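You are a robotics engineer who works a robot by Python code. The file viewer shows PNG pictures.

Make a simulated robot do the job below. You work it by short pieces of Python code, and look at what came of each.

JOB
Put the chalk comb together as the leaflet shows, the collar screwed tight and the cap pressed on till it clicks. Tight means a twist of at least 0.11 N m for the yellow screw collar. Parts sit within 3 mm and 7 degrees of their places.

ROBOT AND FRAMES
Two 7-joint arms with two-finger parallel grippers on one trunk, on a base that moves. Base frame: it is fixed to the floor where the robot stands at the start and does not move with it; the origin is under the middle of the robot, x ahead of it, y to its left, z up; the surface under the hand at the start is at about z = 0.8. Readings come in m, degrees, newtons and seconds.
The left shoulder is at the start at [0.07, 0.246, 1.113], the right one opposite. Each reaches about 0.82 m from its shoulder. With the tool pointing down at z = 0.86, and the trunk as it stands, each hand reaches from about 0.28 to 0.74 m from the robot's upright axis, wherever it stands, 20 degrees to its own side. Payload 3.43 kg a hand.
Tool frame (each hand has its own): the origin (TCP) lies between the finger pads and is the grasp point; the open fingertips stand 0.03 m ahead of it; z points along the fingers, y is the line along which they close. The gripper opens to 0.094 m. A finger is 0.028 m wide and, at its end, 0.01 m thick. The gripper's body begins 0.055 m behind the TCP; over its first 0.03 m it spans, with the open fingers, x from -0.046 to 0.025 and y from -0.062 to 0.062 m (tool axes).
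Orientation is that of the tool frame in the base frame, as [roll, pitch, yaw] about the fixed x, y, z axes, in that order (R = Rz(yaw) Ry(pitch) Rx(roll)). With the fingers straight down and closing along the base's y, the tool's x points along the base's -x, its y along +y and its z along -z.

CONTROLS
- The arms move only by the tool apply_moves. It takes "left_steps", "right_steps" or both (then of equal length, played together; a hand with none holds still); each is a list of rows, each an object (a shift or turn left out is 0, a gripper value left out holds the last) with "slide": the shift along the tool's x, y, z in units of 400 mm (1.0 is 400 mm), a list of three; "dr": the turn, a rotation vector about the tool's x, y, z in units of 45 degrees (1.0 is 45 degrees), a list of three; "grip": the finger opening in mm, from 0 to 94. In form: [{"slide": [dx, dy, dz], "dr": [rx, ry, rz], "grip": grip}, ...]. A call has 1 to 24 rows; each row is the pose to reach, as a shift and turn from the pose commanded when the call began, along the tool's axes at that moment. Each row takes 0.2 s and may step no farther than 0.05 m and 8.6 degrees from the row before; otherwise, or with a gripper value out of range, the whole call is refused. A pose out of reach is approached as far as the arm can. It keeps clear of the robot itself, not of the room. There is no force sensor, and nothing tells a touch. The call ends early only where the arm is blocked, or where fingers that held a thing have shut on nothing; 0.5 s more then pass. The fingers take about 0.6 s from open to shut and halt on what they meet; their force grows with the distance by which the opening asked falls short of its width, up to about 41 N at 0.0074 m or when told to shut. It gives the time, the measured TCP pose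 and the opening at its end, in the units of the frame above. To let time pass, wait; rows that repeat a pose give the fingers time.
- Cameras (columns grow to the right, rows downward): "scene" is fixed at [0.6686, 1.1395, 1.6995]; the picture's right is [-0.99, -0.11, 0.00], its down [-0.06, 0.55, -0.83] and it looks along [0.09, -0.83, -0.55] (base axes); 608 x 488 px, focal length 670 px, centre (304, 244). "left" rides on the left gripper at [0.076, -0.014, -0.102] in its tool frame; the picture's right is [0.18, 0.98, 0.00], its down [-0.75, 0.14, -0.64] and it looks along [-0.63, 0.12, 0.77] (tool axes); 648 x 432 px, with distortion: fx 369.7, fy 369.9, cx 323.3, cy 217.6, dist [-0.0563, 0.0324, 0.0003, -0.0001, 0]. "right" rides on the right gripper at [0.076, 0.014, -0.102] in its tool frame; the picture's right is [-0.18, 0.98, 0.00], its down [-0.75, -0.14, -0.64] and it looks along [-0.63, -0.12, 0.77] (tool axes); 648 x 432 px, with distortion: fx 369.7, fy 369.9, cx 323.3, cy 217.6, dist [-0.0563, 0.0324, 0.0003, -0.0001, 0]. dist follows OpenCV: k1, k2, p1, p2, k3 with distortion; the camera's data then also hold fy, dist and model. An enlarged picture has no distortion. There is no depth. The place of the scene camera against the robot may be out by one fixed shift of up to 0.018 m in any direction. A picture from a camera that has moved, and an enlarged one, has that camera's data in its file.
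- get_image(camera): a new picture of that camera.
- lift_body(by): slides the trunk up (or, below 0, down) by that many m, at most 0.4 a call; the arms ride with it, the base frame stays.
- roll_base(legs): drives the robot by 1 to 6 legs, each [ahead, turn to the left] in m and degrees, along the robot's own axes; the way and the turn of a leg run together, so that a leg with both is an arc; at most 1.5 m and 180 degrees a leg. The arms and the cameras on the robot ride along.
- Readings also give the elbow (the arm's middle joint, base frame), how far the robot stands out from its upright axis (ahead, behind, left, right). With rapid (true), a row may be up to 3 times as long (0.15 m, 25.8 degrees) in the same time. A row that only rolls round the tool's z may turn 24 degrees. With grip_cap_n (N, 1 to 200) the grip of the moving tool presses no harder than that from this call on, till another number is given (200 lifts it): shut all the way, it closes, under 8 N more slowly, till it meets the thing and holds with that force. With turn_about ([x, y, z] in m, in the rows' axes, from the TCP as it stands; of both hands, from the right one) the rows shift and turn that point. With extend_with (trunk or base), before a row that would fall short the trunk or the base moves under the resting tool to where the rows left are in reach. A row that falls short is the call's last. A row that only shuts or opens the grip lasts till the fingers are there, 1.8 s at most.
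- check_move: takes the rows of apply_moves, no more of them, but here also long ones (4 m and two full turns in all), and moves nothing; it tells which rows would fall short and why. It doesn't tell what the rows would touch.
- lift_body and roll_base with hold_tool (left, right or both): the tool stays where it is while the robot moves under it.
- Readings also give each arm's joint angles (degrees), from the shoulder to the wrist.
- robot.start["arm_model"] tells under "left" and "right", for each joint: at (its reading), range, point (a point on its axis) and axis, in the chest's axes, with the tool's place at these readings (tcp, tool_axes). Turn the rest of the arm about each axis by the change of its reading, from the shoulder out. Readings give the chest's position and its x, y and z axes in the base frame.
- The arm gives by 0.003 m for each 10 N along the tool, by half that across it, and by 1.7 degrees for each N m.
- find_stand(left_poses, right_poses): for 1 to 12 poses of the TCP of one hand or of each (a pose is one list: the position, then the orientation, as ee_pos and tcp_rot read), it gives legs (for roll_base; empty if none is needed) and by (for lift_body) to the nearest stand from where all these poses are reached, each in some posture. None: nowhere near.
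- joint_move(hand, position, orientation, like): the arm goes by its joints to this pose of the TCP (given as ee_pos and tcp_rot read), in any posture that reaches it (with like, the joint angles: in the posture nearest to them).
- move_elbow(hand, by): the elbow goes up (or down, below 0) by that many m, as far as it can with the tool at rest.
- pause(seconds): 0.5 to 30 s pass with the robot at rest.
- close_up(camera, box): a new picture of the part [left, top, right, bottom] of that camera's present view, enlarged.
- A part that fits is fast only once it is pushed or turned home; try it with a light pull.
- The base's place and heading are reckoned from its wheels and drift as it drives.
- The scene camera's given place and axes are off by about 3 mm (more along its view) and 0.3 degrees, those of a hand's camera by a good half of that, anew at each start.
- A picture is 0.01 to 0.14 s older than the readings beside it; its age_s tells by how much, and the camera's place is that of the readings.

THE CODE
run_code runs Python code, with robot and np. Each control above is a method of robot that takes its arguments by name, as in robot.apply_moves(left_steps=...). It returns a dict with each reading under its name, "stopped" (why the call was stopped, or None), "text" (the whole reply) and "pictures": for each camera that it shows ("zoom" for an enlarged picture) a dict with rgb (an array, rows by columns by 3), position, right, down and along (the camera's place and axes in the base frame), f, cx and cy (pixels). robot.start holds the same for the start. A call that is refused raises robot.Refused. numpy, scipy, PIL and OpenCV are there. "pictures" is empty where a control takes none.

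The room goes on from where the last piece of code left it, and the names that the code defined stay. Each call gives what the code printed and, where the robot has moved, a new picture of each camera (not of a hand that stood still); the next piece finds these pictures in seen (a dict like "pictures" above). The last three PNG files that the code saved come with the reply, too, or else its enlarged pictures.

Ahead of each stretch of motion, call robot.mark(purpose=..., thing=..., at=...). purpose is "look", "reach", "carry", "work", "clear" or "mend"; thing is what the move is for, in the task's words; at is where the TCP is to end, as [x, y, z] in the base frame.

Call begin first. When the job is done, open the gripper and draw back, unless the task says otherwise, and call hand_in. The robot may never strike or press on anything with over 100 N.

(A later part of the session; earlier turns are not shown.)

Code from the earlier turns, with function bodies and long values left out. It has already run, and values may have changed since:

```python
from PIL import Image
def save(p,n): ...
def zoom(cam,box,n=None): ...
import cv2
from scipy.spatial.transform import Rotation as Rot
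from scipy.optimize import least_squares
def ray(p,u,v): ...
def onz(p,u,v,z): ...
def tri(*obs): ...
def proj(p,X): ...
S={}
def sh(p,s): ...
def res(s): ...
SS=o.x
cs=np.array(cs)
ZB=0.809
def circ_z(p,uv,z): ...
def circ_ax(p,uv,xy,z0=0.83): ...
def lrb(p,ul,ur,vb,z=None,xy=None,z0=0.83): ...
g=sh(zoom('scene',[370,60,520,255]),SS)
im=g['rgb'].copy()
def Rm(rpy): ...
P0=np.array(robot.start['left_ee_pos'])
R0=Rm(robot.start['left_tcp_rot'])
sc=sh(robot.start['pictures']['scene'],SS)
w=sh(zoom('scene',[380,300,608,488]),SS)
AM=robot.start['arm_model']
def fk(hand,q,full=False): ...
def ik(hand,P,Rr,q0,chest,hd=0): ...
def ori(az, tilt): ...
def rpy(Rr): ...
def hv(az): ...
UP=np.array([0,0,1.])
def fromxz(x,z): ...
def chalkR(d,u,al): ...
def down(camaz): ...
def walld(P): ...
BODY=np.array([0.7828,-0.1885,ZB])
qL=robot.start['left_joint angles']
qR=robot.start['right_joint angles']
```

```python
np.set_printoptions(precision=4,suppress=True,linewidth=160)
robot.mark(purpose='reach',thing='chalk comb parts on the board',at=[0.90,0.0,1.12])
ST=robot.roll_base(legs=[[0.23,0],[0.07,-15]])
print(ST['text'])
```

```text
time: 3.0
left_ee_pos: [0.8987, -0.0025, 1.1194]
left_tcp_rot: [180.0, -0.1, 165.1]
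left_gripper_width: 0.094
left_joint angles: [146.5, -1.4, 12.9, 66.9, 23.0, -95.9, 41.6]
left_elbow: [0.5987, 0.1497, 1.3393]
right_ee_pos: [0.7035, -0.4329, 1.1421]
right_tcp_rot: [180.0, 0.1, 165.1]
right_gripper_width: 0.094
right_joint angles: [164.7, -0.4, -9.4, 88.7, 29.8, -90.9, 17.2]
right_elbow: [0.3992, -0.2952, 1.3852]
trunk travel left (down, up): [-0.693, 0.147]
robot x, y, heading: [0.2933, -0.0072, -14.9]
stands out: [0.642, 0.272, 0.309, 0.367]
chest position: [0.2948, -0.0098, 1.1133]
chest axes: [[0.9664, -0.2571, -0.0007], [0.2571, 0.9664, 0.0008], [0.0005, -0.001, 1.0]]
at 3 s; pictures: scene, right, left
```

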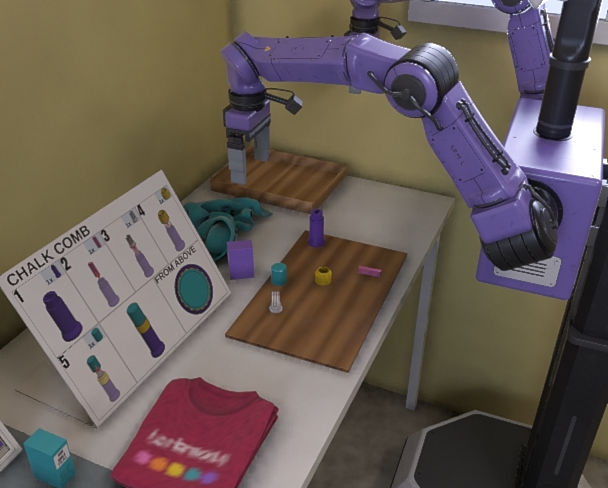

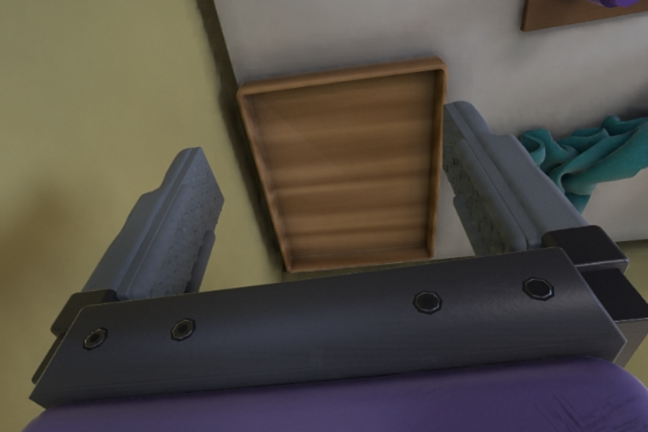

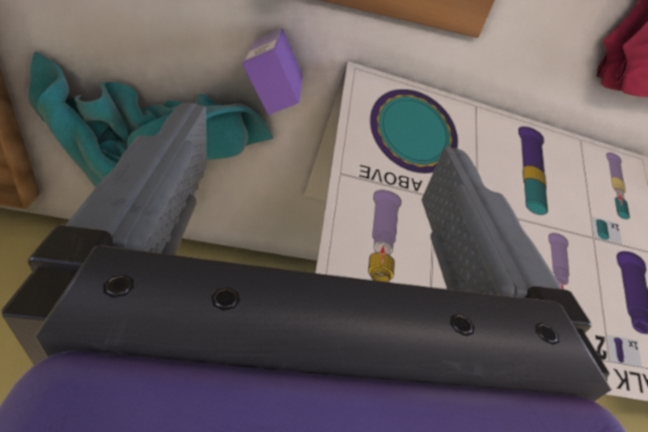

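```python
zoom('left',[320,180,450,290],'a.png');zoom('left',[490,115,648,250],'b.png')
CH=np.array(ST['chest position']);HD=-14.9
AZR=15;TR=12
RH=ori(AZR,TR)
PH=BODY+[0,0,0.047]-RH[:,2]*0.010
PRE=PH-hv(AZR)*0.055+[0,0,0.015]
for q0 in [[120,-10,7,122,-49,96,149],[120,-16,16,122,-150,-99,25]]:
    q,e,pp=ik('right',PRE,RH,q0,CH,HD); print(q.round(),e,pp[3]); print(ik('right',PH,RH,q,CH,HD)[:2])
    Rc=Rot.from_euler('z',HD,degrees=True).as_matrix()
    for s in np.linspace(0,1,9):
        P,Rr,pp=fk('right',np.array(qR)*(1-s)+q*s,True); P=Rc@P+CH;Rr=Rc@Rr;pp=pp@Rc.T+CH
        cam=P+Rr@[0.1,0.014,-0.11]
        print('  ',P,walld([P,cam,pp[3],pp[5]]))
```

```text
[124. -11.  11. 131. -45. 102. 143.] 0.0024343027582353336 [ 0.5573 -0.2696  1.2475]
(array([120.1167, -11.0123,  12.8637, 119.7895, -39.9777,  91.6567, 147.0721]), np.float64(0.003249560659031357))
   [ 0.7021 -0.432   1.1444] [0.1298 0.1386 0.1674 0.1298]
   [ 0.7441 -0.4301  1.0779] [0.1444 0.1939 0.1768 0.1529]
   [ 0.7772 -0.4242  1.0178] [0.1602 0.2382 0.1862 0.1744]
   [ 0.801  -0.4076  0.9662] [0.1833 0.2763 0.1955 0.1939]
   [ 0.8135 -0.3769  0.9242] [0.2164 0.3109 0.2047 0.211 ]
   [ 0.8118 -0.3334  0.8931] [0.2572 0.3381 0.2138 0.2254]
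   [ 0.7941 -0.2838  0.8744] [0.299  0.3482 0.2227 0.2369]
   [ 0.762  -0.2378  0.8687] [0.333  0.3326 0.2315 0.2453]
   [ 0.7202 -0.2053  0.8731] [0.3512 0.2924 0.2401 0.2506]
[ 125.  -14.   10.  131. -160. -103.   30.] 0.00284657977580552 [ 0.5569 -0.2572  1.248 ]
(array([ 121.6151,  -18.1241,    9.9732,  119.8162, -161.5565,  -93.283 ,   28.6887]), np.float64(0.0024302924300734587))
   [ 0.7021 -0.432   1.1444] [0.1298 0.1386 0.1674 0.1298]
   [ 0.66   -0.4761  1.0972] [0.075  0.118  0.1784 0.154 ]
   [ 0.6399 -0.5158  1.0827] [0.0311 0.1044 0.1892 0.1762]
   [ 0.6524 -0.5385  1.0821] [0.0132 0.1042 0.2    0.196 ]
   [ 0.6929 -0.533   1.0744] [0.0309 0.1208 0.2107 0.2132]
   [ 0.7431 -0.4921  1.0453] [0.0851 0.1536 0.2213 0.2274]
   [ 0.7778 -0.4165  0.9929] [0.1677 0.1983 0.2317 0.2385]
   [ 0.7741 -0.3152  0.9286] [0.263  0.2474 0.2419 0.2462]
   [ 0.7202 -0.2053  0.8731] [0.3512 0.2924 0.2519 0.2506]
at 3 s; pictures: a.png, b.png
```

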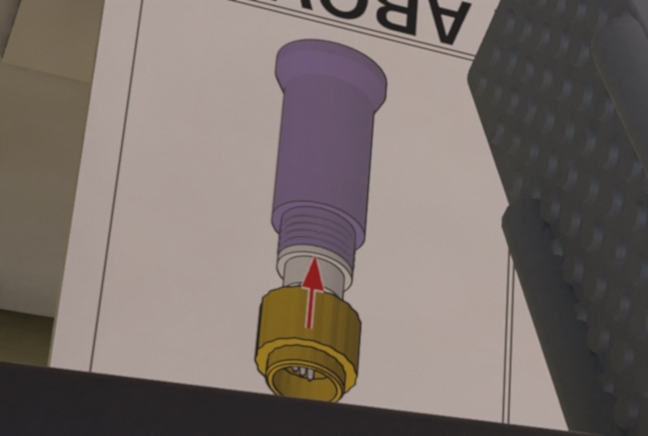

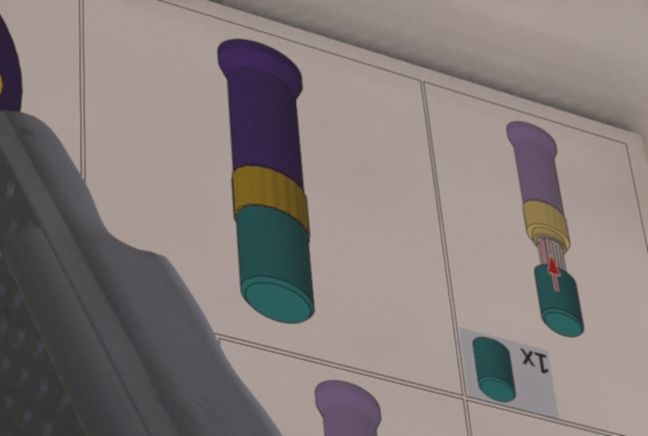

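```python
PRE=PH-hv(AZR)*0.045+[0,0,0.10]
q,e,pp=ik('right',PRE,RH,[124,-11,11,131,-45,102,143],CH,HD); print(q,e)
G=np.array([[x,y,z] for x in(-0.014,0.014) for y in(-0.06,-0.047,0.047,0.06) for z in(0.03,0,-0.03,-0.055)]+[[x,y,-0.055] for x in(-0.046,0.025) for y in(-0.062,0,0.062)])
worst=1
for s in np.linspace(0,1,21):
    P,Rr,pp=fk('right',np.array(qR)*(1-s)+q*s,True); P=Rc@P+CH;Rr=Rc@Rr
    W=P+G@Rr.T
    d=np.hypot(np.maximum(np.linalg.norm(W[:,:2]-BODY[:2],axis=1)-0.017,0),np.maximum(W[:,2]-0.8945,0))
    worst=min(worst,d.min(),W[:,2].min()-0.84,walld(W).min())
print(worst)
if worst>0.03 and e<0.5:
    robot.mark(purpose='reach',thing='purple body',at=PH.tolist())
    ST=robot.joint_move(hand='right',position=PRE.tolist(),orientation=rpy(RH).tolist(),like=q.tolist())
    print(ST['text'],PRE,rpy(RH))
```

```text
[143.117   -4.2788  16.0838 139.0201 -38.3089  85.8479 149.8708] 0.008390064910891651
0.000333829533806982
at 3 s; pictures: none, as the robot has not moved
```

```python
def test(q):
    out=[]
    for s in np.linspace(0,1,21):
        P,Rr,pp=fk('right',np.array(qR)*(1-s)+q*s,True); P=Rc@P+CH;Rr=Rc@Rr
        W=P+G@Rr.T
        d=np.hypot(np.maximum(np.linalg.norm(W[:,:2]-BODY[:2],axis=1)-0.017,0),np.maximum(W[:,2]-0.8945,0))
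        out.append([*P,d.min(),W[:,2].min(),walld(W).min()])
    return np.array(out)
print(test(q))
```

```text
[[ 0.7021 -0.432   1.1444  0.2836  1.1144  0.0666]
 [ 0.7166 -0.4287  1.1219  0.2606  1.0911  0.0714]
 [ 0.7302 -0.4253  1.1002  0.241   1.0678  0.0741]
 [ 0.7426 -0.4216  1.0795  0.2261  1.0446  0.0785]
 [ 0.7541 -0.4172  1.06    0.2156  1.0218  0.0846]
 [ 0.7644 -0.4119  1.0418  0.2084  0.9996  0.0924]
 [ 0.7737 -0.4054  1.0249  0.2035  0.9785  0.102 ]
 [ 0.7818 -0.3974  1.0096  0.1988  0.9586  0.1133]
 [ 0.7885 -0.3879  0.9957  0.1929  0.9406  0.1263]
 [ 0.7939 -0.3767  0.9834  0.1743  0.9247  0.1412]
 [ 0.7977 -0.3638  0.9728  0.1532  0.9113  0.158 ]
 [ 0.7998 -0.3493  0.9637  0.1303  0.9009  0.1766]
 [ 0.8    -0.3334  0.9564  0.1062  0.8917  0.197 ]
 [ 0.7982 -0.3164  0.9508  0.0811  0.8844  0.2075]
 [ 0.7943 -0.2987  0.9469  0.0552  0.8806  0.213 ]
 [ 0.7883 -0.2807  0.9448  0.0292  0.8806  0.2194]
 [ 0.7801 -0.2628  0.9444  0.0086  0.8846  0.227 ]
 [ 0.77   -0.2455  0.9457  0.0003  0.8926  0.2358]
 [ 0.7581 -0.2294  0.9486  0.0112  0.9045  0.246 ]
 [ 0.7446 -0.215   0.9528  0.0324  0.9125  0.2575]
 [ 0.7299 -0.2027  0.9581  0.0578  0.9245  0.2702]]
at 3 s; pictures: none, as the robot has not moved
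```

```python
PRE=np.array([0.735,-0.255,0.985]);RPRE=ori(AZR,22)
q,e,pp=ik('right',PRE,RPRE,[134,-8,11,131,-45,90,143],CH,HD); print(q,e)
t=test(q);print(t.min(0))
if t[:,3].min()>0.045 and e<0.5:
    robot.mark(purpose='reach',thing='purple body',at=PH.tolist())
    ST=robot.joint_move(hand='right',position=PRE.tolist(),orientation=rpy(RPRE).tolist(),like=q.tolist())
    print(ST['text'],PRE,rpy(RPRE))
```

```text
[156.1351   1.967    7.8325 139.647  -41.635   59.1345 167.1642] 0.013622042171002387
[ 0.7021 -0.4333  0.9778  0.0556  0.9169  0.0629]
time: 6.3
left_ee_pos: [0.8981, -0.0029, 1.1191]
left_tcp_rot: [180.0, -0.1, 165.1]
left_gripper_width: 0.094
left_joint angles: [146.5, -1.4, 12.9, 66.9, 23.0, -96.0, 41.6]
left_elbow: [0.5987, 0.1497, 1.3393]
right_ee_pos: [0.7346, -0.2552, 0.9837]
right_tcp_rot: [179.8, -68.0, 15.1]
right_gripper_width: 0.094
right_joint angles: [153.7, 17.2, 11.2, 139.7, -36.0, 52.3, 152.4]
right_elbow: [0.4242, -0.3822, 1.3499]
trunk travel left (down, up): [-0.693, 0.147]
robot x, y, heading: [0.2932, -0.0071, -14.9]
stands out: [0.641, 0.272, 0.309, 0.39]
chest position: [0.2944, -0.0094, 1.1125]
chest axes: [[0.9663, -0.2575, -0.0001], [0.2575, 0.9663, 0.0001], [0.0, -0.0001, 1.0]] [ 0.735 -0.255  0.985] [180. -68.  15.]
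at 6 s; pictures: scene, right
```

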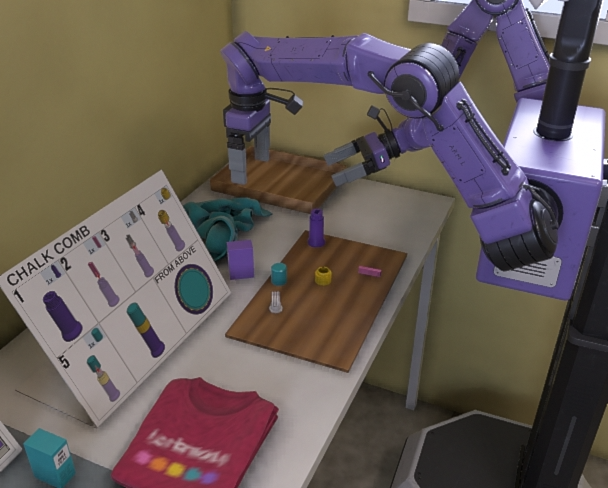

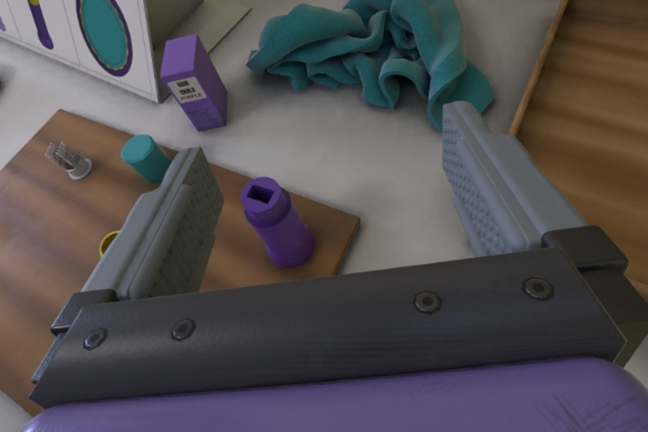

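```python
S['R2_body']=zoom('right',[225,168,305,222],'a.png')
S['R2_comb']=zoom('right',[30,128,180,195],'b.png')
S['R2_bodyall']=zoom('right',[200,165,360,275],'c.png')
print(proj(S['R2_body'],cs))
```

```text
[[375.2291 297.4507]
 [193.243  241.637 ]
 [249.5456 142.5786]
 [427.5379 193.493 ]]
at 6 s; pictures: a.png, b.png, c.png
```

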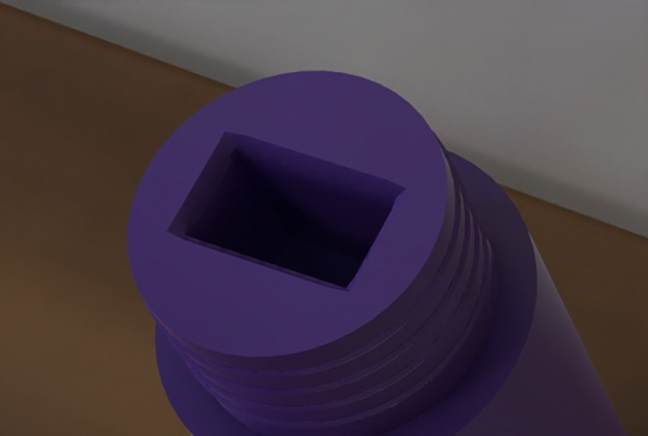

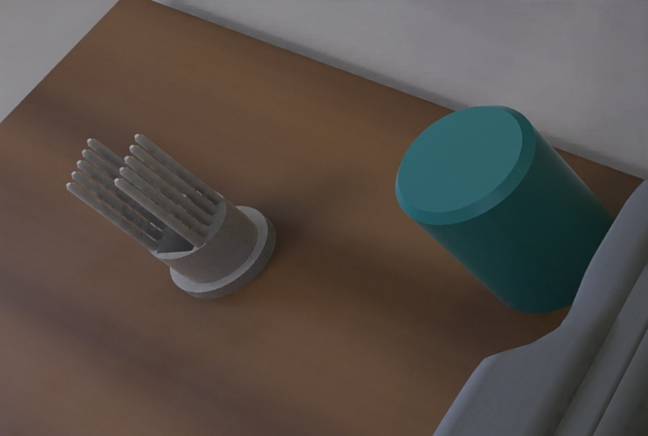

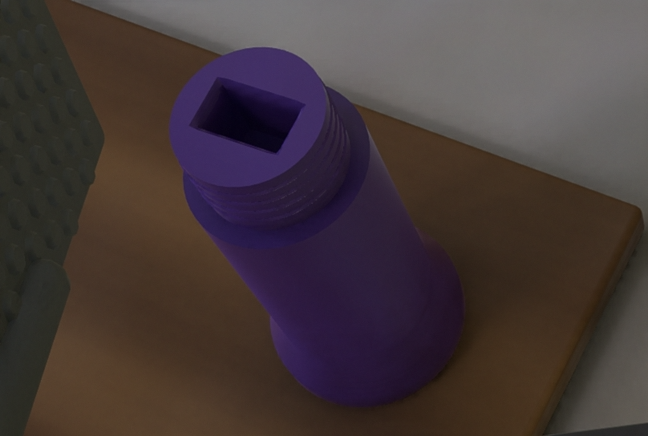

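```python
def bright(p,n,g=0.55,s=1.5):
    im=(255*(cv2.GaussianBlur(p['rgb'],(0,0),0.8)/255.)**g).astype(np.uint8)
    Image.fromarray(cv2.resize(im,None,fx=s,fy=s,interpolation=cv2.INTER_CUBIC)).save(n)
p=S['R2_body']
im=cv2.GaussianBlur(p['rgb'].astype(float).sum(2),(0,0),1.2); Image.fromarray(np.clip((im-15)*2.2,0,255).astype(np.uint8)).save('a.png')
c2=np.array([onz(p,u,v,0.8945) for u,v in [(348,290),(167,232),(226,131),(406,188)]]); print(c2,c2.mean(0))
for i in range(4):
    d=c2[(i+1)%4]-c2[i]; print(np.linalg.norm(d),np.degrees(np.arctan2(d[1],d[0])))
print([onz(S['R2_comb'],u,v,0.8483) for u,v in [(118,181),(69,186),(138,137),(91,141)]], onz(S['R2_comb'],462,158,0.848))
```

```text
[[ 0.7764 -0.1936  0.8945]
 [ 0.7803 -0.1765  0.8945]
 [ 0.7904 -0.1789  0.8945]
 [ 0.7863 -0.196   0.8945]] [ 0.7833 -0.1863  0.8945]
0.01749646144594874 77.1289809636889
0.010304387185797572 -13.16524004829671
0.017630312904403346 -103.46677081302467
0.010122643174018784 166.07719339092338
[array([0.8379, 0.0692, 0.8483]), array([0.8356, 0.0827, 0.8483]), array([0.851 , 0.0714, 0.8483]), array([0.8491, 0.0847, 0.8483])] [ 0.8501 -0.0221  0.848 ]
at 6 s; pictures: a.png
```

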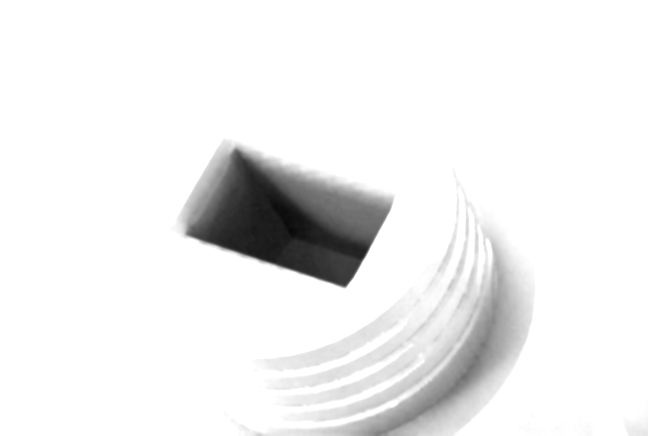

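```python
a=onz(p,235,149,0.893)
for z in [0.882,0.880,0.878,0.876,0.874]: print(z,onz(p,292,237,z)-a)
print(a-c2.mean(0))
from scipy.spatial.transform import Slerp
CMD={'right':(PRE.copy(),RPRE.copy()),'left':(np.array(ST['left_ee_pos']),Rm(ST['left_tcp_rot']))}
def meas(h): return np.array(ST[h+'_ee_pos']),Rm(ST[h+'_tcp_rot'])
def path(h,wps,step=0.035,ang=8.0,start=None):
    # wps: (P,R,grip[,step]) ; returns list of (P,R,grip)
    P0,R0=start if start is not None else CMD[h]; out=[]
    for w in wps:
        P,Rr,g=np.array(w[0],float),w[1],w[2]; st=w[3] if len(w)>3 else step
        rv=Rot.from_matrix(R0.T@Rr).as_rotvec()
        n=int(max(1,np.ceil(np.linalg.norm(P-P0)/st-1e-6),np.ceil(np.degrees(np.linalg.norm(rv))/ang-1e-6)))
        for i in range(1,n+1): out.append((P0+(P-P0)*i/n,R0@Rot.from_rotvec(rv*i/n).as_matrix(),g))
        P0,R0=P,Rr
    return out
def rows(h,poses):
    P0,R0=CMD[h]; o=[]
    for P,Rr,g in poses:
        r={'slide':(R0.T@(P-P0)/0.4).tolist(),'dr':(np.degrees(Rot.from_matrix(R0.T@Rr).as_rotvec())/45).tolist()}
        if g is not None: r['grip']=float(g)
        o.append(r)
    return o
def rep(h):
    P,Rr=meas(h); print(h,'t',ST['time'],'pos',P,'err mm',((P-CMD[h][0])*1000).round(1),'deg',np.degrees(Rot.from_matrix(Rr@CMD[h][1].T).as_rotvec()).round(2),'w',ST[h+'_gripper_width'],'q',ST[h+'_joint angles'],'elb',ST[h+'_elbow'],'chest',ST['chest position'],'stopped',ST['stopped'])
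def run(h,poses,**kw):
    global ST
    i=0
    while i<len(poses):
        n=min(24,len(poses)-i)
        tot=0;Rp=CMD[h][1]
        for j in range(n):
            tot+=np.degrees(Rot.from_matrix(Rp.T@poses[i+j][1]).magnitude());Rp=poses[i+j][1]
            if tot>178: n=j;break
        part=poses[i:i+n]
        ST=robot.apply_moves(**{h+'_steps':rows(h,part)},**kw)
        CMD[h]=(part[-1][0].copy(),part[-1][1].copy()); i+=n
        if ST['stopped'] or np.linalg.norm(meas(h)[0]-CMD[h][0])>0.012: print(ST['text']); rep(h); return False
    rep(h); return True
def chk(h,poses):
    k=max(1,int(np.ceil(len(poses)/24))); ps=poses[::-1][::k][::-1]
    r=robot.check_move(**{h+'_steps':rows(h,ps)}); print(r['text']); return r
def curve(h,ctrl,R1,g=None,step=0.035,ang=8.0,r0=0.0,r1=1.0,start=None):
    # Bezier from the commanded pose through control points; turn runs between fractions r0..r1
    from math import comb
    P0,R0=start if start is not None else CMD[h]; C=np.array([P0]+list(ctrl),float); k=len(C)-1
    rv=Rot.from_matrix(R0.T@R1).as_rotvec()
    s=np.linspace(0,1,401); Pp=sum(comb(k,i)*((1-s)**(k-i)*s**i)[:,None]*C[i] for i in range(k+1))
    f=np.clip((s-r0)/(r1-r0),0,1)
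    c=np.r_[0,np.cumsum(np.maximum(np.linalg.norm(np.diff(Pp,axis=0),axis=1)/step,np.diff(f)*np.degrees(np.linalg.norm(rv))/ang))]
    n=int(np.ceil(c[-1])); ss=np.interp(np.linspace(0,c[-1],n+1)[1:],c,s)
    return [(np.array([np.interp(x,s,Pp[:,j]) for j in range(3)]),R0@Rot.from_rotvec(rv*np.interp(x,s,f)).as_matrix(),g) for x in ss]
BODY=np.array([0.7833,-0.1863,ZB])
PH=BODY+[0,0,0.047]-RH[:,2]*0.010
P1=PH-hv(AZR)*0.025+[0,0,0.012]
ps=curve('right',[P1-hv(AZR)*0.025+[0,0,0.08],P1-hv(AZR)*0.02+[0,0,0.01],P1],RH,70)
chk('right',ps)
```

```text
0.882 [-0.0019 -0.0019 -0.011 ]
0.88 [-0.0009 -0.0009 -0.013 ]
0.878 [ 0.0002  0.     -0.015 ]
0.876 [ 0.0013  0.001  -0.017 ]
0.874 [ 0.0024  0.002  -0.019 ]
[ 0.0062  0.0069 -0.0015]
every row is in reach
at 6 s; pictures: scene
```

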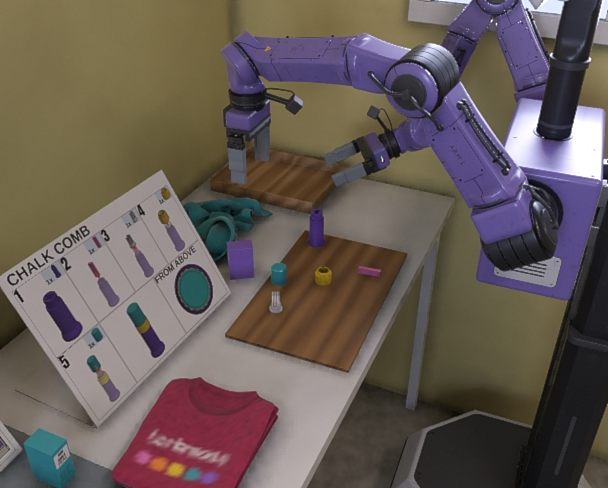

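```python
G70=np.array([[x,y,z] for x in(-0.014,0.014) for y in(-0.047,-0.035,0.035,0.047) for z in(0.03,0.015,0,-0.03)])
dm=[]
for P,Rr,g in ps:
    W=P+G70@Rr.T
    dm.append(np.hypot(np.maximum(np.linalg.norm(W[:,:2]-BODY[:2],axis=1)-0.017,0),np.maximum(W[:,2]-0.8945,0)).min())
print(np.array(dm))
if min(dm)>0.012: run('right',ps)
S['R3']=zoom('right',[240,20,480,180],'a.png')
```

```text
[0.049  0.0282 0.0229 0.0181]
right t 7.7 pos [ 0.7499 -0.1957  0.8697] err mm [ 0.2 -0.4 -0.4] deg [-0.08 -0.02 -0.19] w 0.0697 q [118.2, 5.9, 19.1, 125.4, -46.3, 89.8, 132.8] elb [0.5524, -0.3527, 1.2208] chest [0.2942, -0.0092, 1.1129] stopped None
at 8 s; pictures: scene, right, a.png
```

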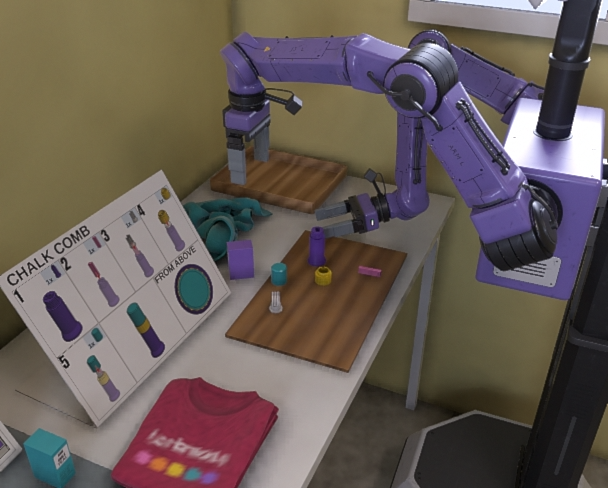

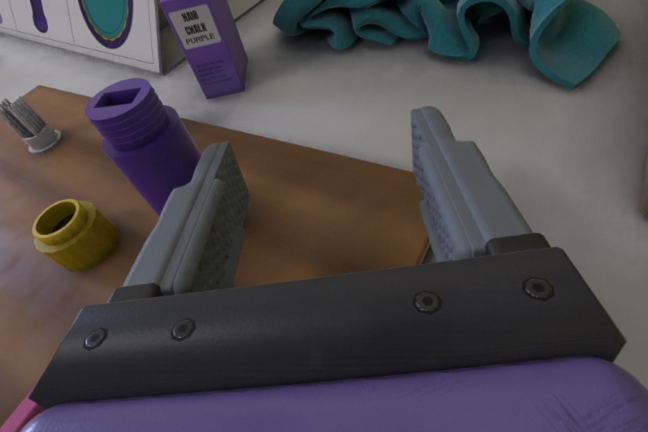

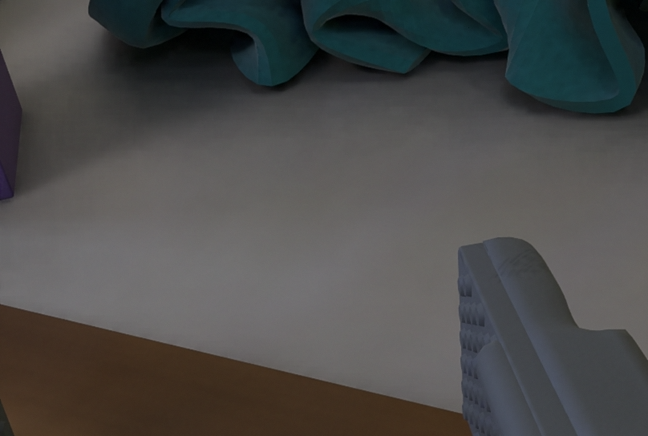

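```python
S['R3']=zoom('right',[70,65,190,145],'a.png')
S['S3']=zoom('scene',[285,200,385,290],'b.png')
S['S3b']=zoom('scene',[292,222,342,270],'c.png')
for P,Rr,g in ps: print(P,rpy(Rr))
```

```text
[ 0.7312 -0.2298  0.9618] [180.     -69.9083  15.    ]
[ 0.7305 -0.2124  0.9321] [180.     -72.0166  15.    ]
[ 0.7345 -0.2019  0.8995] [180.     -74.4249  15.    ]
[ 0.7497 -0.1953  0.8701] [180. -78.  15.]
at 8 s; pictures: a.png, b.png, c.png
```

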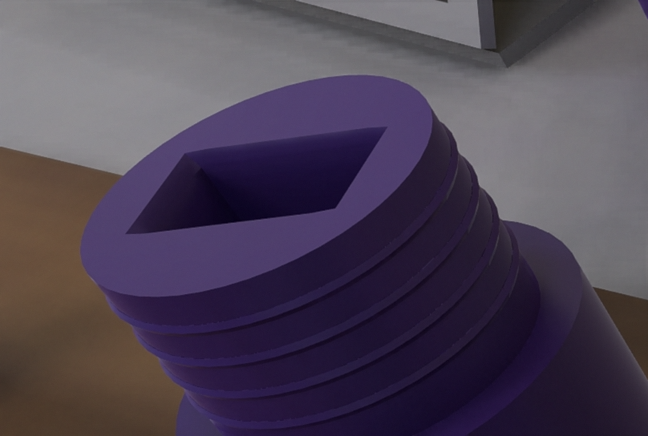

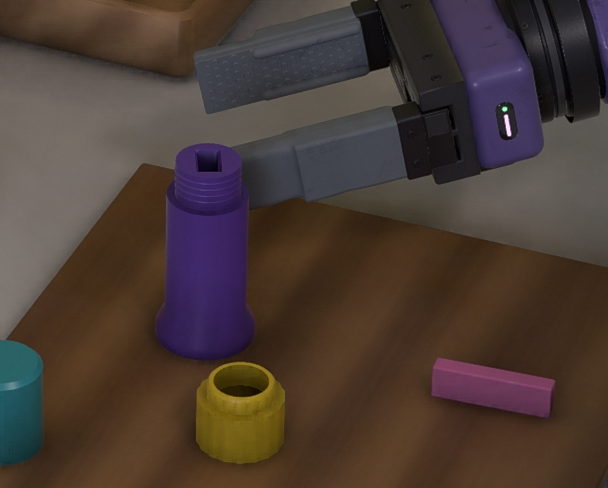

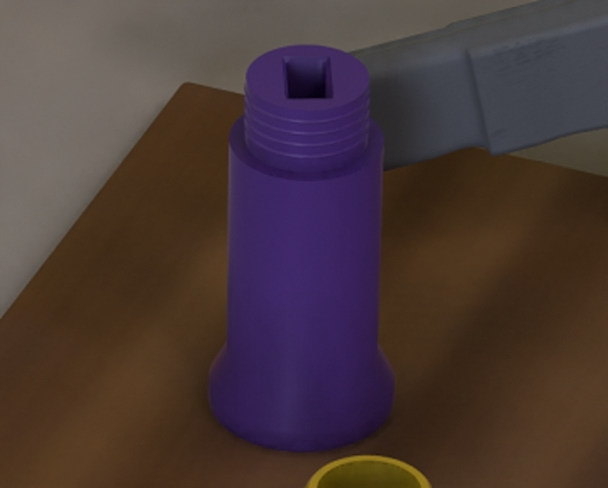

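```python
p=S['R3']
c3=np.array([onz(p,u,v,0.8945) for u,v in [(336,208),(126,235),(185,154),(387,126)]]); print(c3,c3.mean(0))
def sides(c):
    for i in range(4):
        d=c[(i+1)%4]-c[i]; print('  ',round(np.linalg.norm(d)*1000,2),round(np.degrees(np.arctan2(d[1],d[0])),1))
sides(c3)
p=sh(S['S3b'],SS); c=lrb(p,208,395,451,ZB); print('body',c,lrb(p,229,384,181,xy=c[:2]),lrb(p,246,369,108,0.8945))
P,Rr=meas('right')
for y in (-0.035,-0.045,0.035): print(P+Rr@[0.014,y,0.03],proj(sh(S['S3'],SS),P+Rr@[0.014,y,0.03]),proj(sh(S['S3'],SS),P+Rr@[-0.014,y,0.03]),proj(seen['right'],P+Rr@[0.014,y,0.03]))
```

```text
[[ 0.7713 -0.1172  0.8945]
 [ 0.7685 -0.0995  0.8945]
 [ 0.7788 -0.0979  0.8945]
 [ 0.7816 -0.1155  0.8945]] [ 0.7751 -0.1075  0.8945]
   17.89 98.8
   10.39 8.8
   17.83 -81.0
   10.45 -170.9
body [ 0.7746 -0.1115  0.0211] [0.0694 0.0171] [ 0.7743 -0.1122  0.0135]
[ 0.7721 -0.1536  0.8771] [[221.9503 142.5846]] [[234.5358 195.8971]] [[231.7378 135.6704]]
[ 0.7696 -0.1439  0.8771] [[225.9334 155.0558]] [[238.5453 208.5249]] [[208.0938 139.9608]]
[ 0.79   -0.2213  0.8772] [[195.2212  58.8969]] [[207.6187 111.1223]] [[409.7148 104.7101]]
at 8 s; pictures: none, as the robot has not moved
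```

```python
B1=np.array([0.774,-0.1092,ZB]); RG=ori(35,TR)
PG=B1+[0,0,0.048]-RG[:,2]*0.010
P2=PG-hv(35)*0.052+[0,0,0.010]
robot.mark(purpose='mend',thing='purple body',at=PG.tolist())
ps=curve('right',[np.array([0.712,-0.19,0.871]),P2],RG,66,step=0.010,ang=4,r0=0.2)
def clear(ps,xy,w,r=0.017,top=0.8945,h=None):
    Gp=np.array([[x,y,z] for x in(-0.014,0.014) for y in(-w/2-0.011,-w/2,w/2,w/2+0.011) for z in(0.03,0.02,0.01,0,-0.015,-0.03)])
    return np.array([np.hypot(np.maximum(np.linalg.norm((P+Gp@Rr.T)[:,:2]-xy[:2],axis=1)-r,0),np.maximum((P+Gp@Rr.T)[:,2]-top,0)).min() for P,Rr,g in ps])
d=clear(ps,B1,0.068);print(d)
if d.min()>0.011: run('right',ps)
u,v=proj(robot.get_image(camera='right')['pictures']['right'],B1+[0,0,0.0855])[0]
S['R4']=zoom('right',[int(u-54),int(v-36),int(u+54),int(v+36)],'a.png')
```

```text
[0.0181 0.0197 0.0228 0.0255 0.0256 0.0264 0.028 ]
right t 9.7 pos [ 0.7228 -0.1451  0.8684] err mm [-0.6 -0.5 -0.7] deg [-0.08 -0.06  0.01] w 0.066 q [119.2, 4.0, 16.8, 125.4, -63.8, 83.4, 139.8] elb [0.5552, -0.3437, 1.2314] chest [0.2939, -0.0095, 1.114] stopped None
at 10 s; pictures: scene, right, a.png
```

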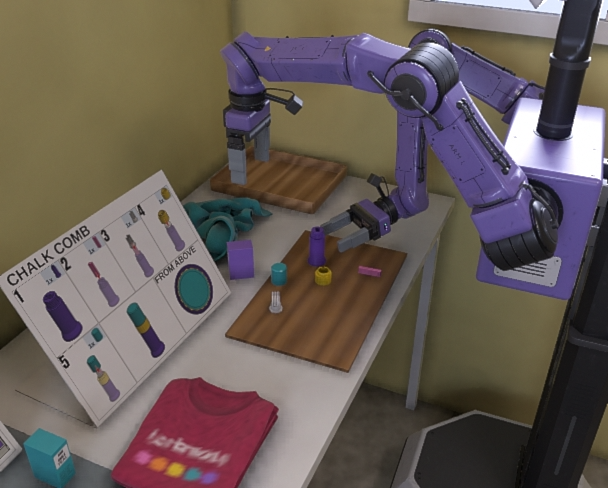

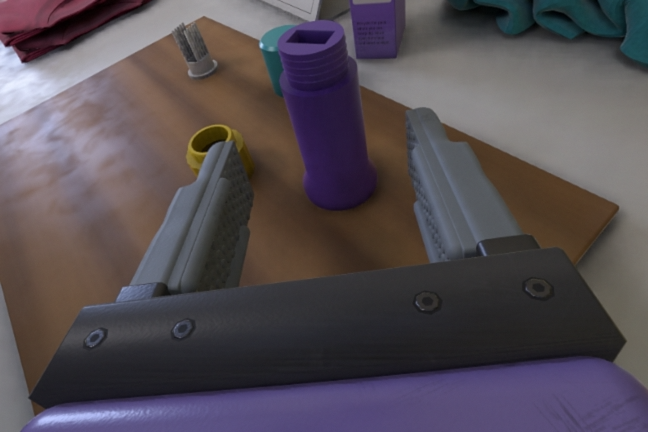

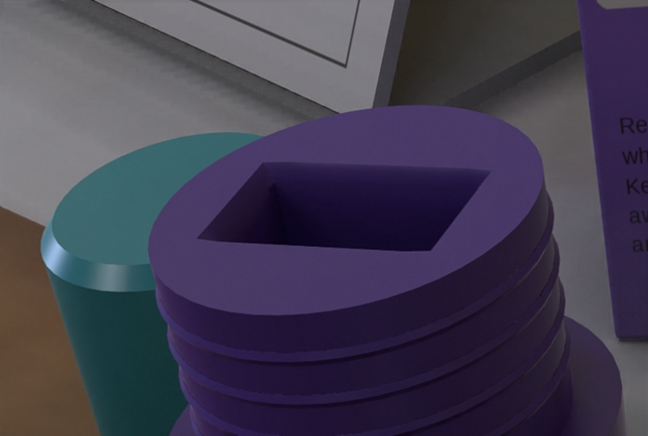

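```python
c4=[]
for a,b in zip([(336,208),(126,235),(185,154),(387,126)],[(431,251),(198,239),(263,162),(490,170)]):
    X,e=tri((S['R3'],*a),(S['R4'],*b)); print(X,e); c4.append(X)
c4=np.array(c4);print(c4.mean(0));sides(c4)
P,Rr=meas('right'); print('tool',Rr.T@(c4.mean(0)-P))
S['R4f1']=zoom('right',[190,130,280,210],'a.png');S['R4f2']=zoom('right',[375,95,465,185],'b.png')
for k,y in(('R4f1',-0.033),('R4f2',0.033)):
    print(proj(S[k],P+Rr@[0.014,y,0.03]),proj(S[k],P+Rr@[-0.014,y,0.03]))
print(Rr.T@(S['R4']['position']-P))
```

```text
[ 0.7651 -0.1242  0.899 ] [0.14, 0.14]
[ 0.7618 -0.1085  0.8995] [0.18, 0.18]
[ 0.7716 -0.1068  0.8994] [0.18, 0.18]
[ 0.775  -0.1224  0.8988] [0.13, 0.13]
[ 0.7684 -0.1155  0.8992]
   16.03 101.6
   9.96 10.3
   15.99 -77.8
   10.14 -169.4
tool [0.0414 0.002  0.0467]
[[339.0053  45.2094]] [[452.4789 348.4017]]
[[249.2293  68.3952]] [[263.6711 365.3669]]
[ 0.0762  0.0133 -0.1026]
at 10 s; pictures: a.png, b.png
```

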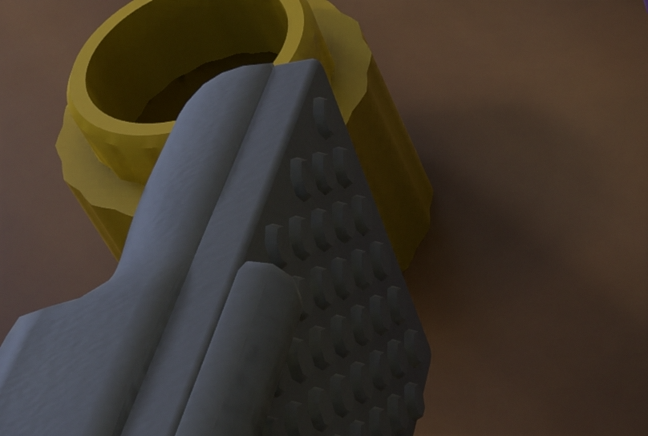

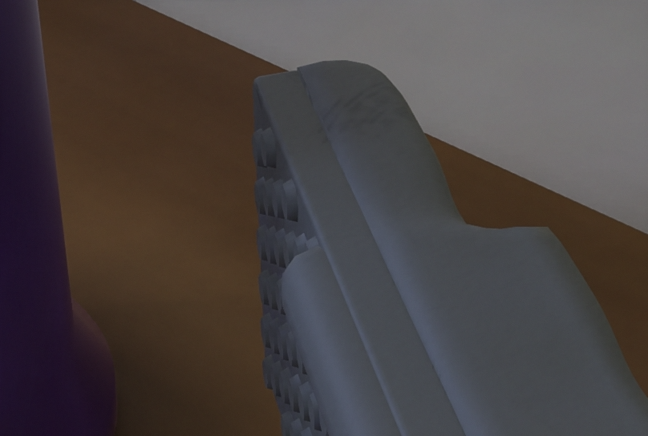

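```python
for z in (0.8945,0.8955,0.8965):
    c4=np.array([onz(S['R4'],*b,z) for b in [(431,251),(198,239),(263,162),(490,170)]]); print(c4.mean(0),Rr.T@(c4.mean(0)-P)); sides(c4)
S['R4foot']=zoom('right',[286,148,394,220],'a.png')
S['S4']=zoom('scene',[295,200,385,275],'b.png')
```

```text
[ 0.7765 -0.1088  0.8945] [0.039  0.0011 0.0579]
   17.87 98.1
   10.43 9.2
   17.82 -81.9
   10.42 -170.5
[ 0.7748 -0.1102  0.8955] [0.0395 0.0013 0.0556]
   17.62 98.1
   10.28 9.2
   17.57 -81.9
   10.28 -170.5
[ 0.7732 -0.1115  0.8965] [0.0401 0.0014 0.0533]
   17.36 98.1
   10.13 9.2
   17.31 -81.9
   10.13 -170.5
at 10 s; pictures: a.png, b.png
```

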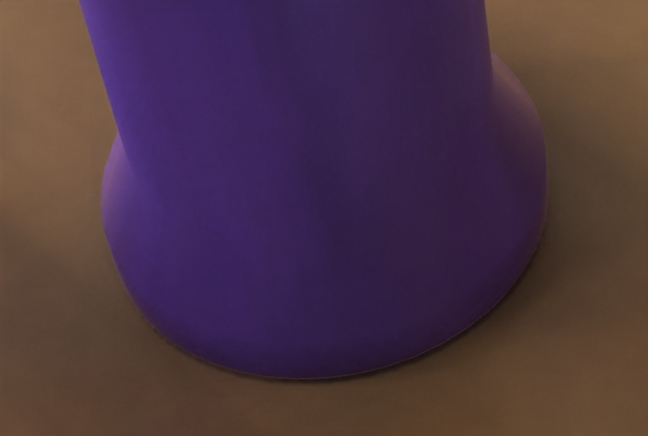

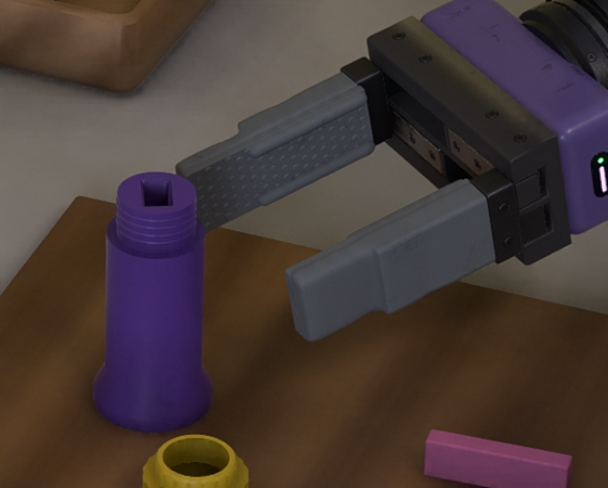

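```python
print(circ_z(S['R4foot'],[(125,290),(180,350),(300,379),(420,360),(500,305),(545,225)],0.810))
B1=np.array([0.7744,-0.1112,ZB])
PG=B1+[0,0,0.048]-RG[:,2]*0.010
ps=path('right',[(PG,RG,56,0.012),(PG,RG,42),(PG,RG,0)])
run('right',ps,grip_cap_n=35)
S['R5']=zoom('right',[240,30,420,150],'a.png')
S['S5']=zoom('scene',[295,205,385,280],'b.png')
```

```text
(array([ 0.7742, -0.1105,  0.021 ]), array([ 0.0574,  0.0403, -0.3118,  0.2648,  0.059 , -0.1097]))
right t 12.0 pos [ 0.7671 -0.1165  0.8592] err mm [0.7 0.3 0.1] deg [ 0.01 -0.12  0.11] w 0.0346 q [115.8, 0.1, 20.7, 115.7, -57.9, 76.6, 144.1] elb [0.5665, -0.3258, 1.2158] chest [0.2938, -0.0095, 1.114] stopped None
at 12 s; pictures: scene, right, a.png, b.png
```

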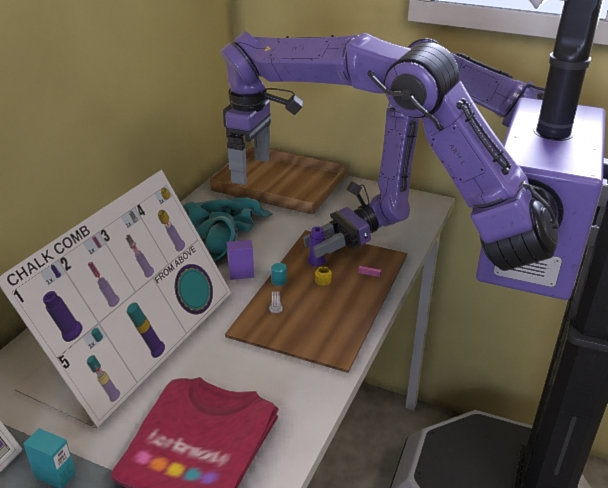

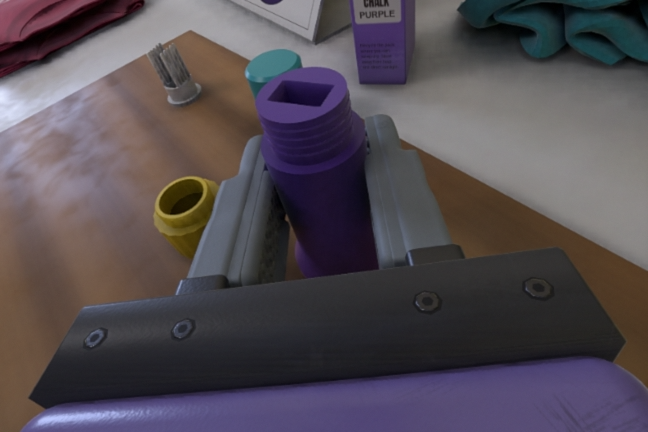

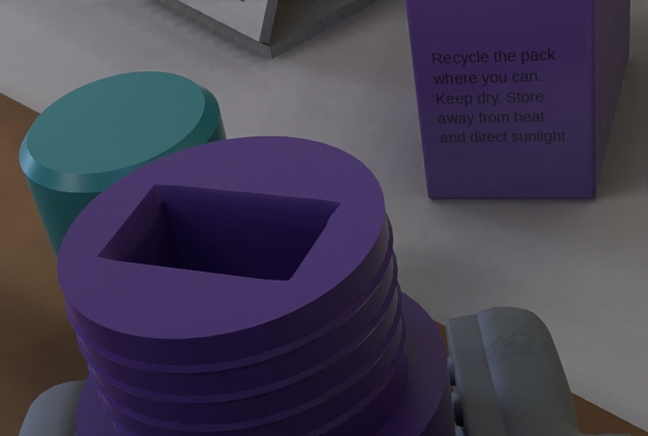

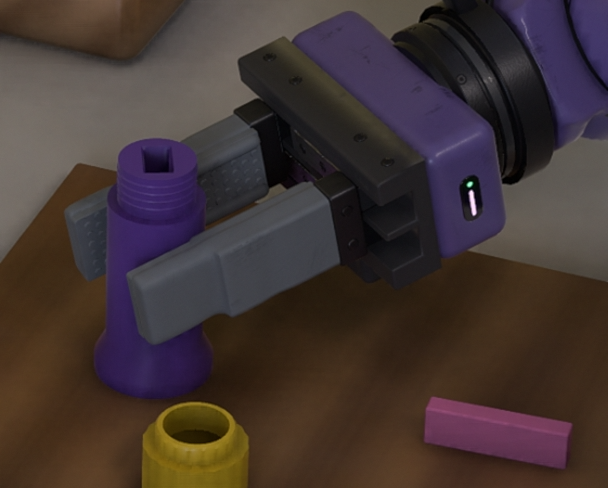

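```python
BODY=np.array([0.783,-0.190,ZB])
PH=PG+(BODY-B1)-[0,0,0.0004]
robot.mark(purpose='mend',thing='purple body',at=PH.tolist())
ps=path('right',[(PG+[0,-0.002,0.006],RG,0,0.012),(PH+[0,0.002,0.006],RG,0,0.016),(PH,RG,0,0.004)])
run('right',ps)
S['R6']=zoom('right',[250,55,358,127],'a.png')
S['S6']=zoom('scene',[292,203,347,253],'b.png')
```

```text
right t 14.0 pos [ 0.7739 -0.1957  0.8597] err mm [-1.1 -0.1  1. ] deg [-0.07 -0.05  0.01] w 0.0346 q [118.0, 6.9, 11.4, 114.5, -70.9, 76.9, 152.5] elb [0.5461, -0.3667, 1.2221] chest [0.2942, -0.0093, 1.1117] stopped None
at 14 s; pictures: scene, right, a.png, b.png
```

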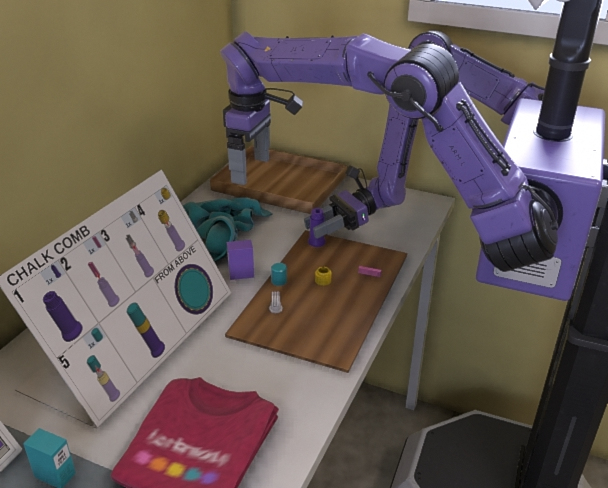

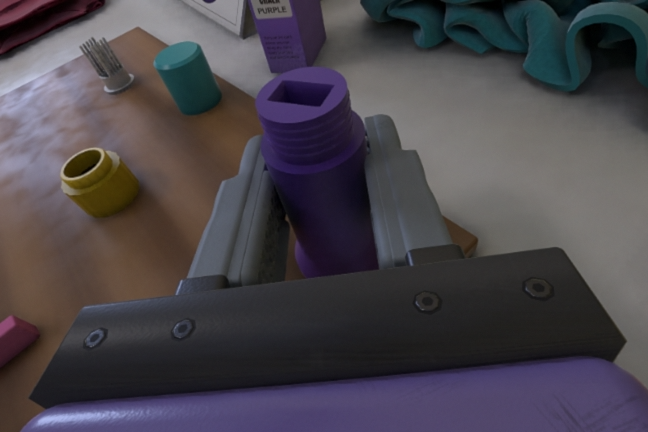

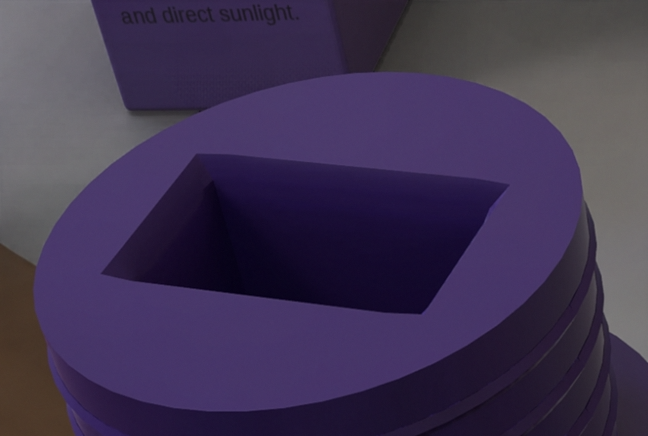

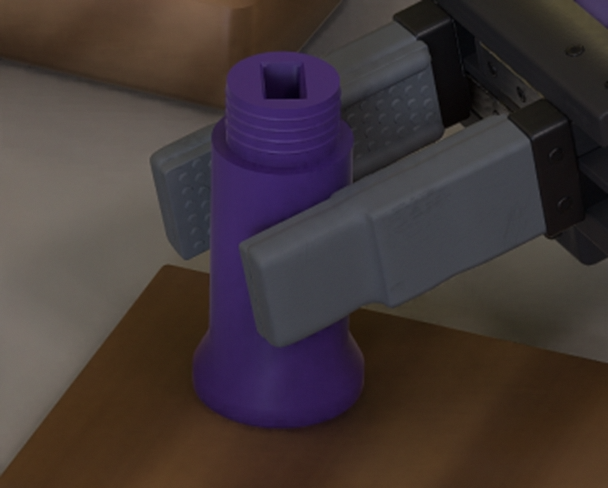

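```python
AL=35
dch=hv(168.6); REAR=np.array([0.6772,-0.0783,ZB])
RP=chalkR(dch,UP,AL); PP=REAR+dch*0.0008+[0,0,0.0341]
CMD['left']=(np.array(ST['left_ee_pos']),Rm(ST['left_tcp_rot']))
robot.mark(purpose='reach',thing='pink chalk',at=PP.tolist())
ps=curve('left',[PP+[0.02,0.01,0.13],PP+[0,0,0.04]],RP,30,step=0.025,ang=5)
r=chk('left',ps)
if 'every row' in r['text']: run('left',ps)
def zoomat(cam,X,hw=54,n=None):
    p=robot.get_image(camera=cam)['pictures'][cam]
    if cam=='scene': p=sh(p,SS)
    u,v=proj(p,X)[0]; H,W=p['rgb'].shape[:2]; hh=hw*H/W
    u=np.clip(u,hw,W-hw);v=np.clip(v,hh,H-hh)
    z=zoom(cam,[int(u-hw),int(v-hh),int(u+hw),int(v+hh)],n)
    return sh(z,SS) if cam=='scene' else z
S['L1']=zoomat('left',REAR+dch*0.025+[0,0,0.014],90,'a.png')
```

```text
every row is in reach
left t 17.5 pos [ 0.6773 -0.0765  0.8835] err mm [0.9 1.6 0.4] deg [ 0.06 -0.11 -0.06] w 0.0301 q [130.0, -10.1, 25.1, 91.5, 28.1, -82.7, 51.9] elb [0.634, 0.0896, 1.2738] chest [0.2928, -0.0078, 1.1139] stopped None
at 17 s; pictures: scene, left, a.png
```

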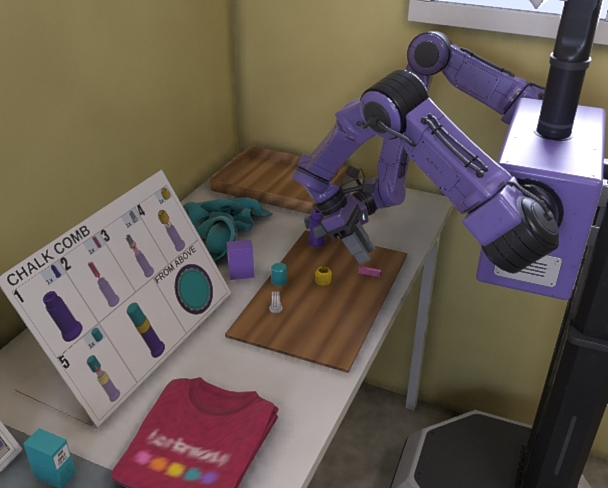

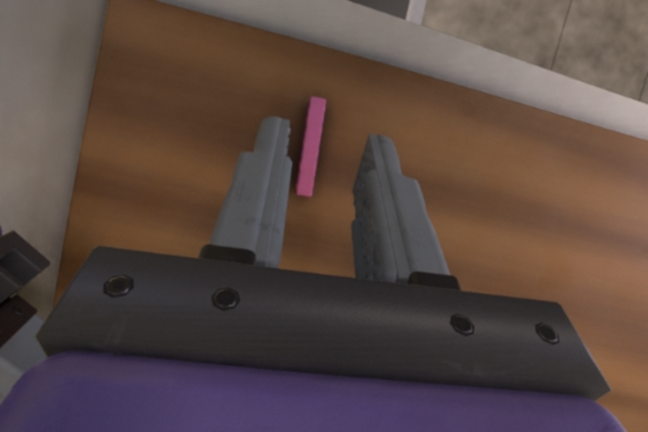

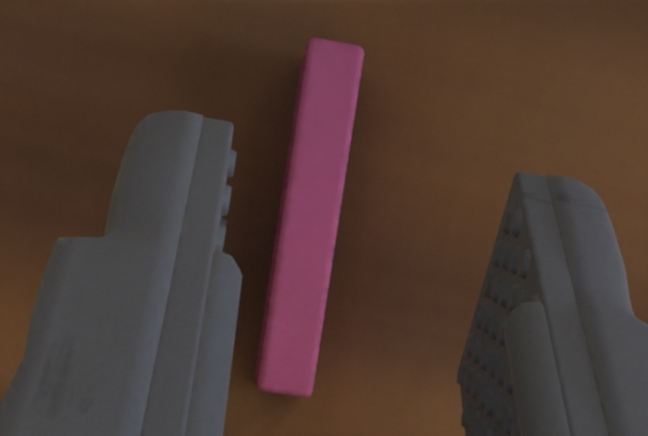

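```python
p=S['L1'];P,Rr=meas('left')
c=np.array([onz(p,u,v,0.823) for u,v in [(310,37),(365,46),(311,397),(260,391)]]); print(c,c.mean(0)); sides(c)
def tool_on(p,u,v,ax,val,PR=None):
    P,Rr=PR if PR is not None else meas('left'); o,d=ray(p,u,v); o=Rr.T@(o-P); d=Rr.T@d; return o+d*(val-o[ax])/d[ax]
print(tool_on(p,234,122,2,0.03),tool_on(p,517,172,2,0.03),tool_on(p,457,378,2,0.03))
print('chalk in tool',Rr.T@(c.mean(0)-P))
S['S7']=zoomat('scene',P+[-0.02,0,-0.04],36,'a.png')
for t in ([0.014,0.026,0.03],[-0.014,0.026,0.03],[-0.014,-0.016,0.03]): print(proj(S['S7'],P+Rr@t))
print(proj(S['S7'],c))
print(meas('right')[0])
```

```text
[[ 0.6274 -0.0744  0.823 ]
 [ 0.6288 -0.0668  0.823 ]
 [ 0.6775 -0.0769  0.823 ]
 [ 0.6763 -0.0841  0.823 ]] [ 0.6525 -0.0755  0.823 ]
   7.79 79.5
   49.7 -11.7
   7.33 -99.7
   49.79 168.8
[ 0.0141 -0.0163  0.03  ] [0.014  0.0149 0.03  ] [-0.0143  0.0149  0.03  ]
chalk in tool [-0.0145 -0.0041  0.0636]
[[319.1419 243.6968]]
[[228.8547 279.2042]]
[[266.9498 192.1402]]
[[415.8066 324.2832]
 [409.9803 340.8293]
 [226.0892 306.8081]
 [231.8873 291.4422]]
[ 0.7739 -0.1957  0.8597]
at 17 s; pictures: a.png
```

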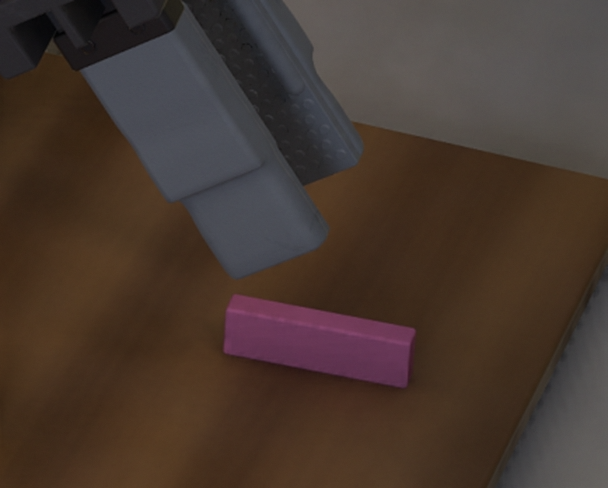

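```python
def sync(h,k=1.0):
    P,Rr=meas(h); CMD[h]=(CMD[h][0]+k*(P-CMD[h][0]),CMD[h][1])
sync('left',0.8)
dch=hv(168.55);RP=chalkR(dch,UP,AL)
REAR=np.array([0.677,-0.0798,ZB]); PP=REAR+dch*0.0005+[0,0,0.0340]
run('left',path('left',[(PP+[0,0,0.014],RP,22,0.014),(PP,RP,20,0.007)]))
S['S8']=zoomat('scene',PP+[-0.02,0,-0.02],30,'a.png')
S['L2']=zoomat('left',REAR+dch*0.025+[0,0,0.014],110,'b.png')
```

```text
left t 18.8 pos [ 0.6752 -0.0787  0.8433] err mm [-1.3  1.   0.3] deg [ 0.1   0.08 -0.11] w 0.0191 q [123.8, -12.1, 23.4, 88.6, 26.4, -78.7, 49.7] elb [0.6451, 0.0774, 1.2459] chest [0.2928, -0.0078, 1.1139] stopped None
at 19 s; pictures: scene, left, a.png, b.png
```

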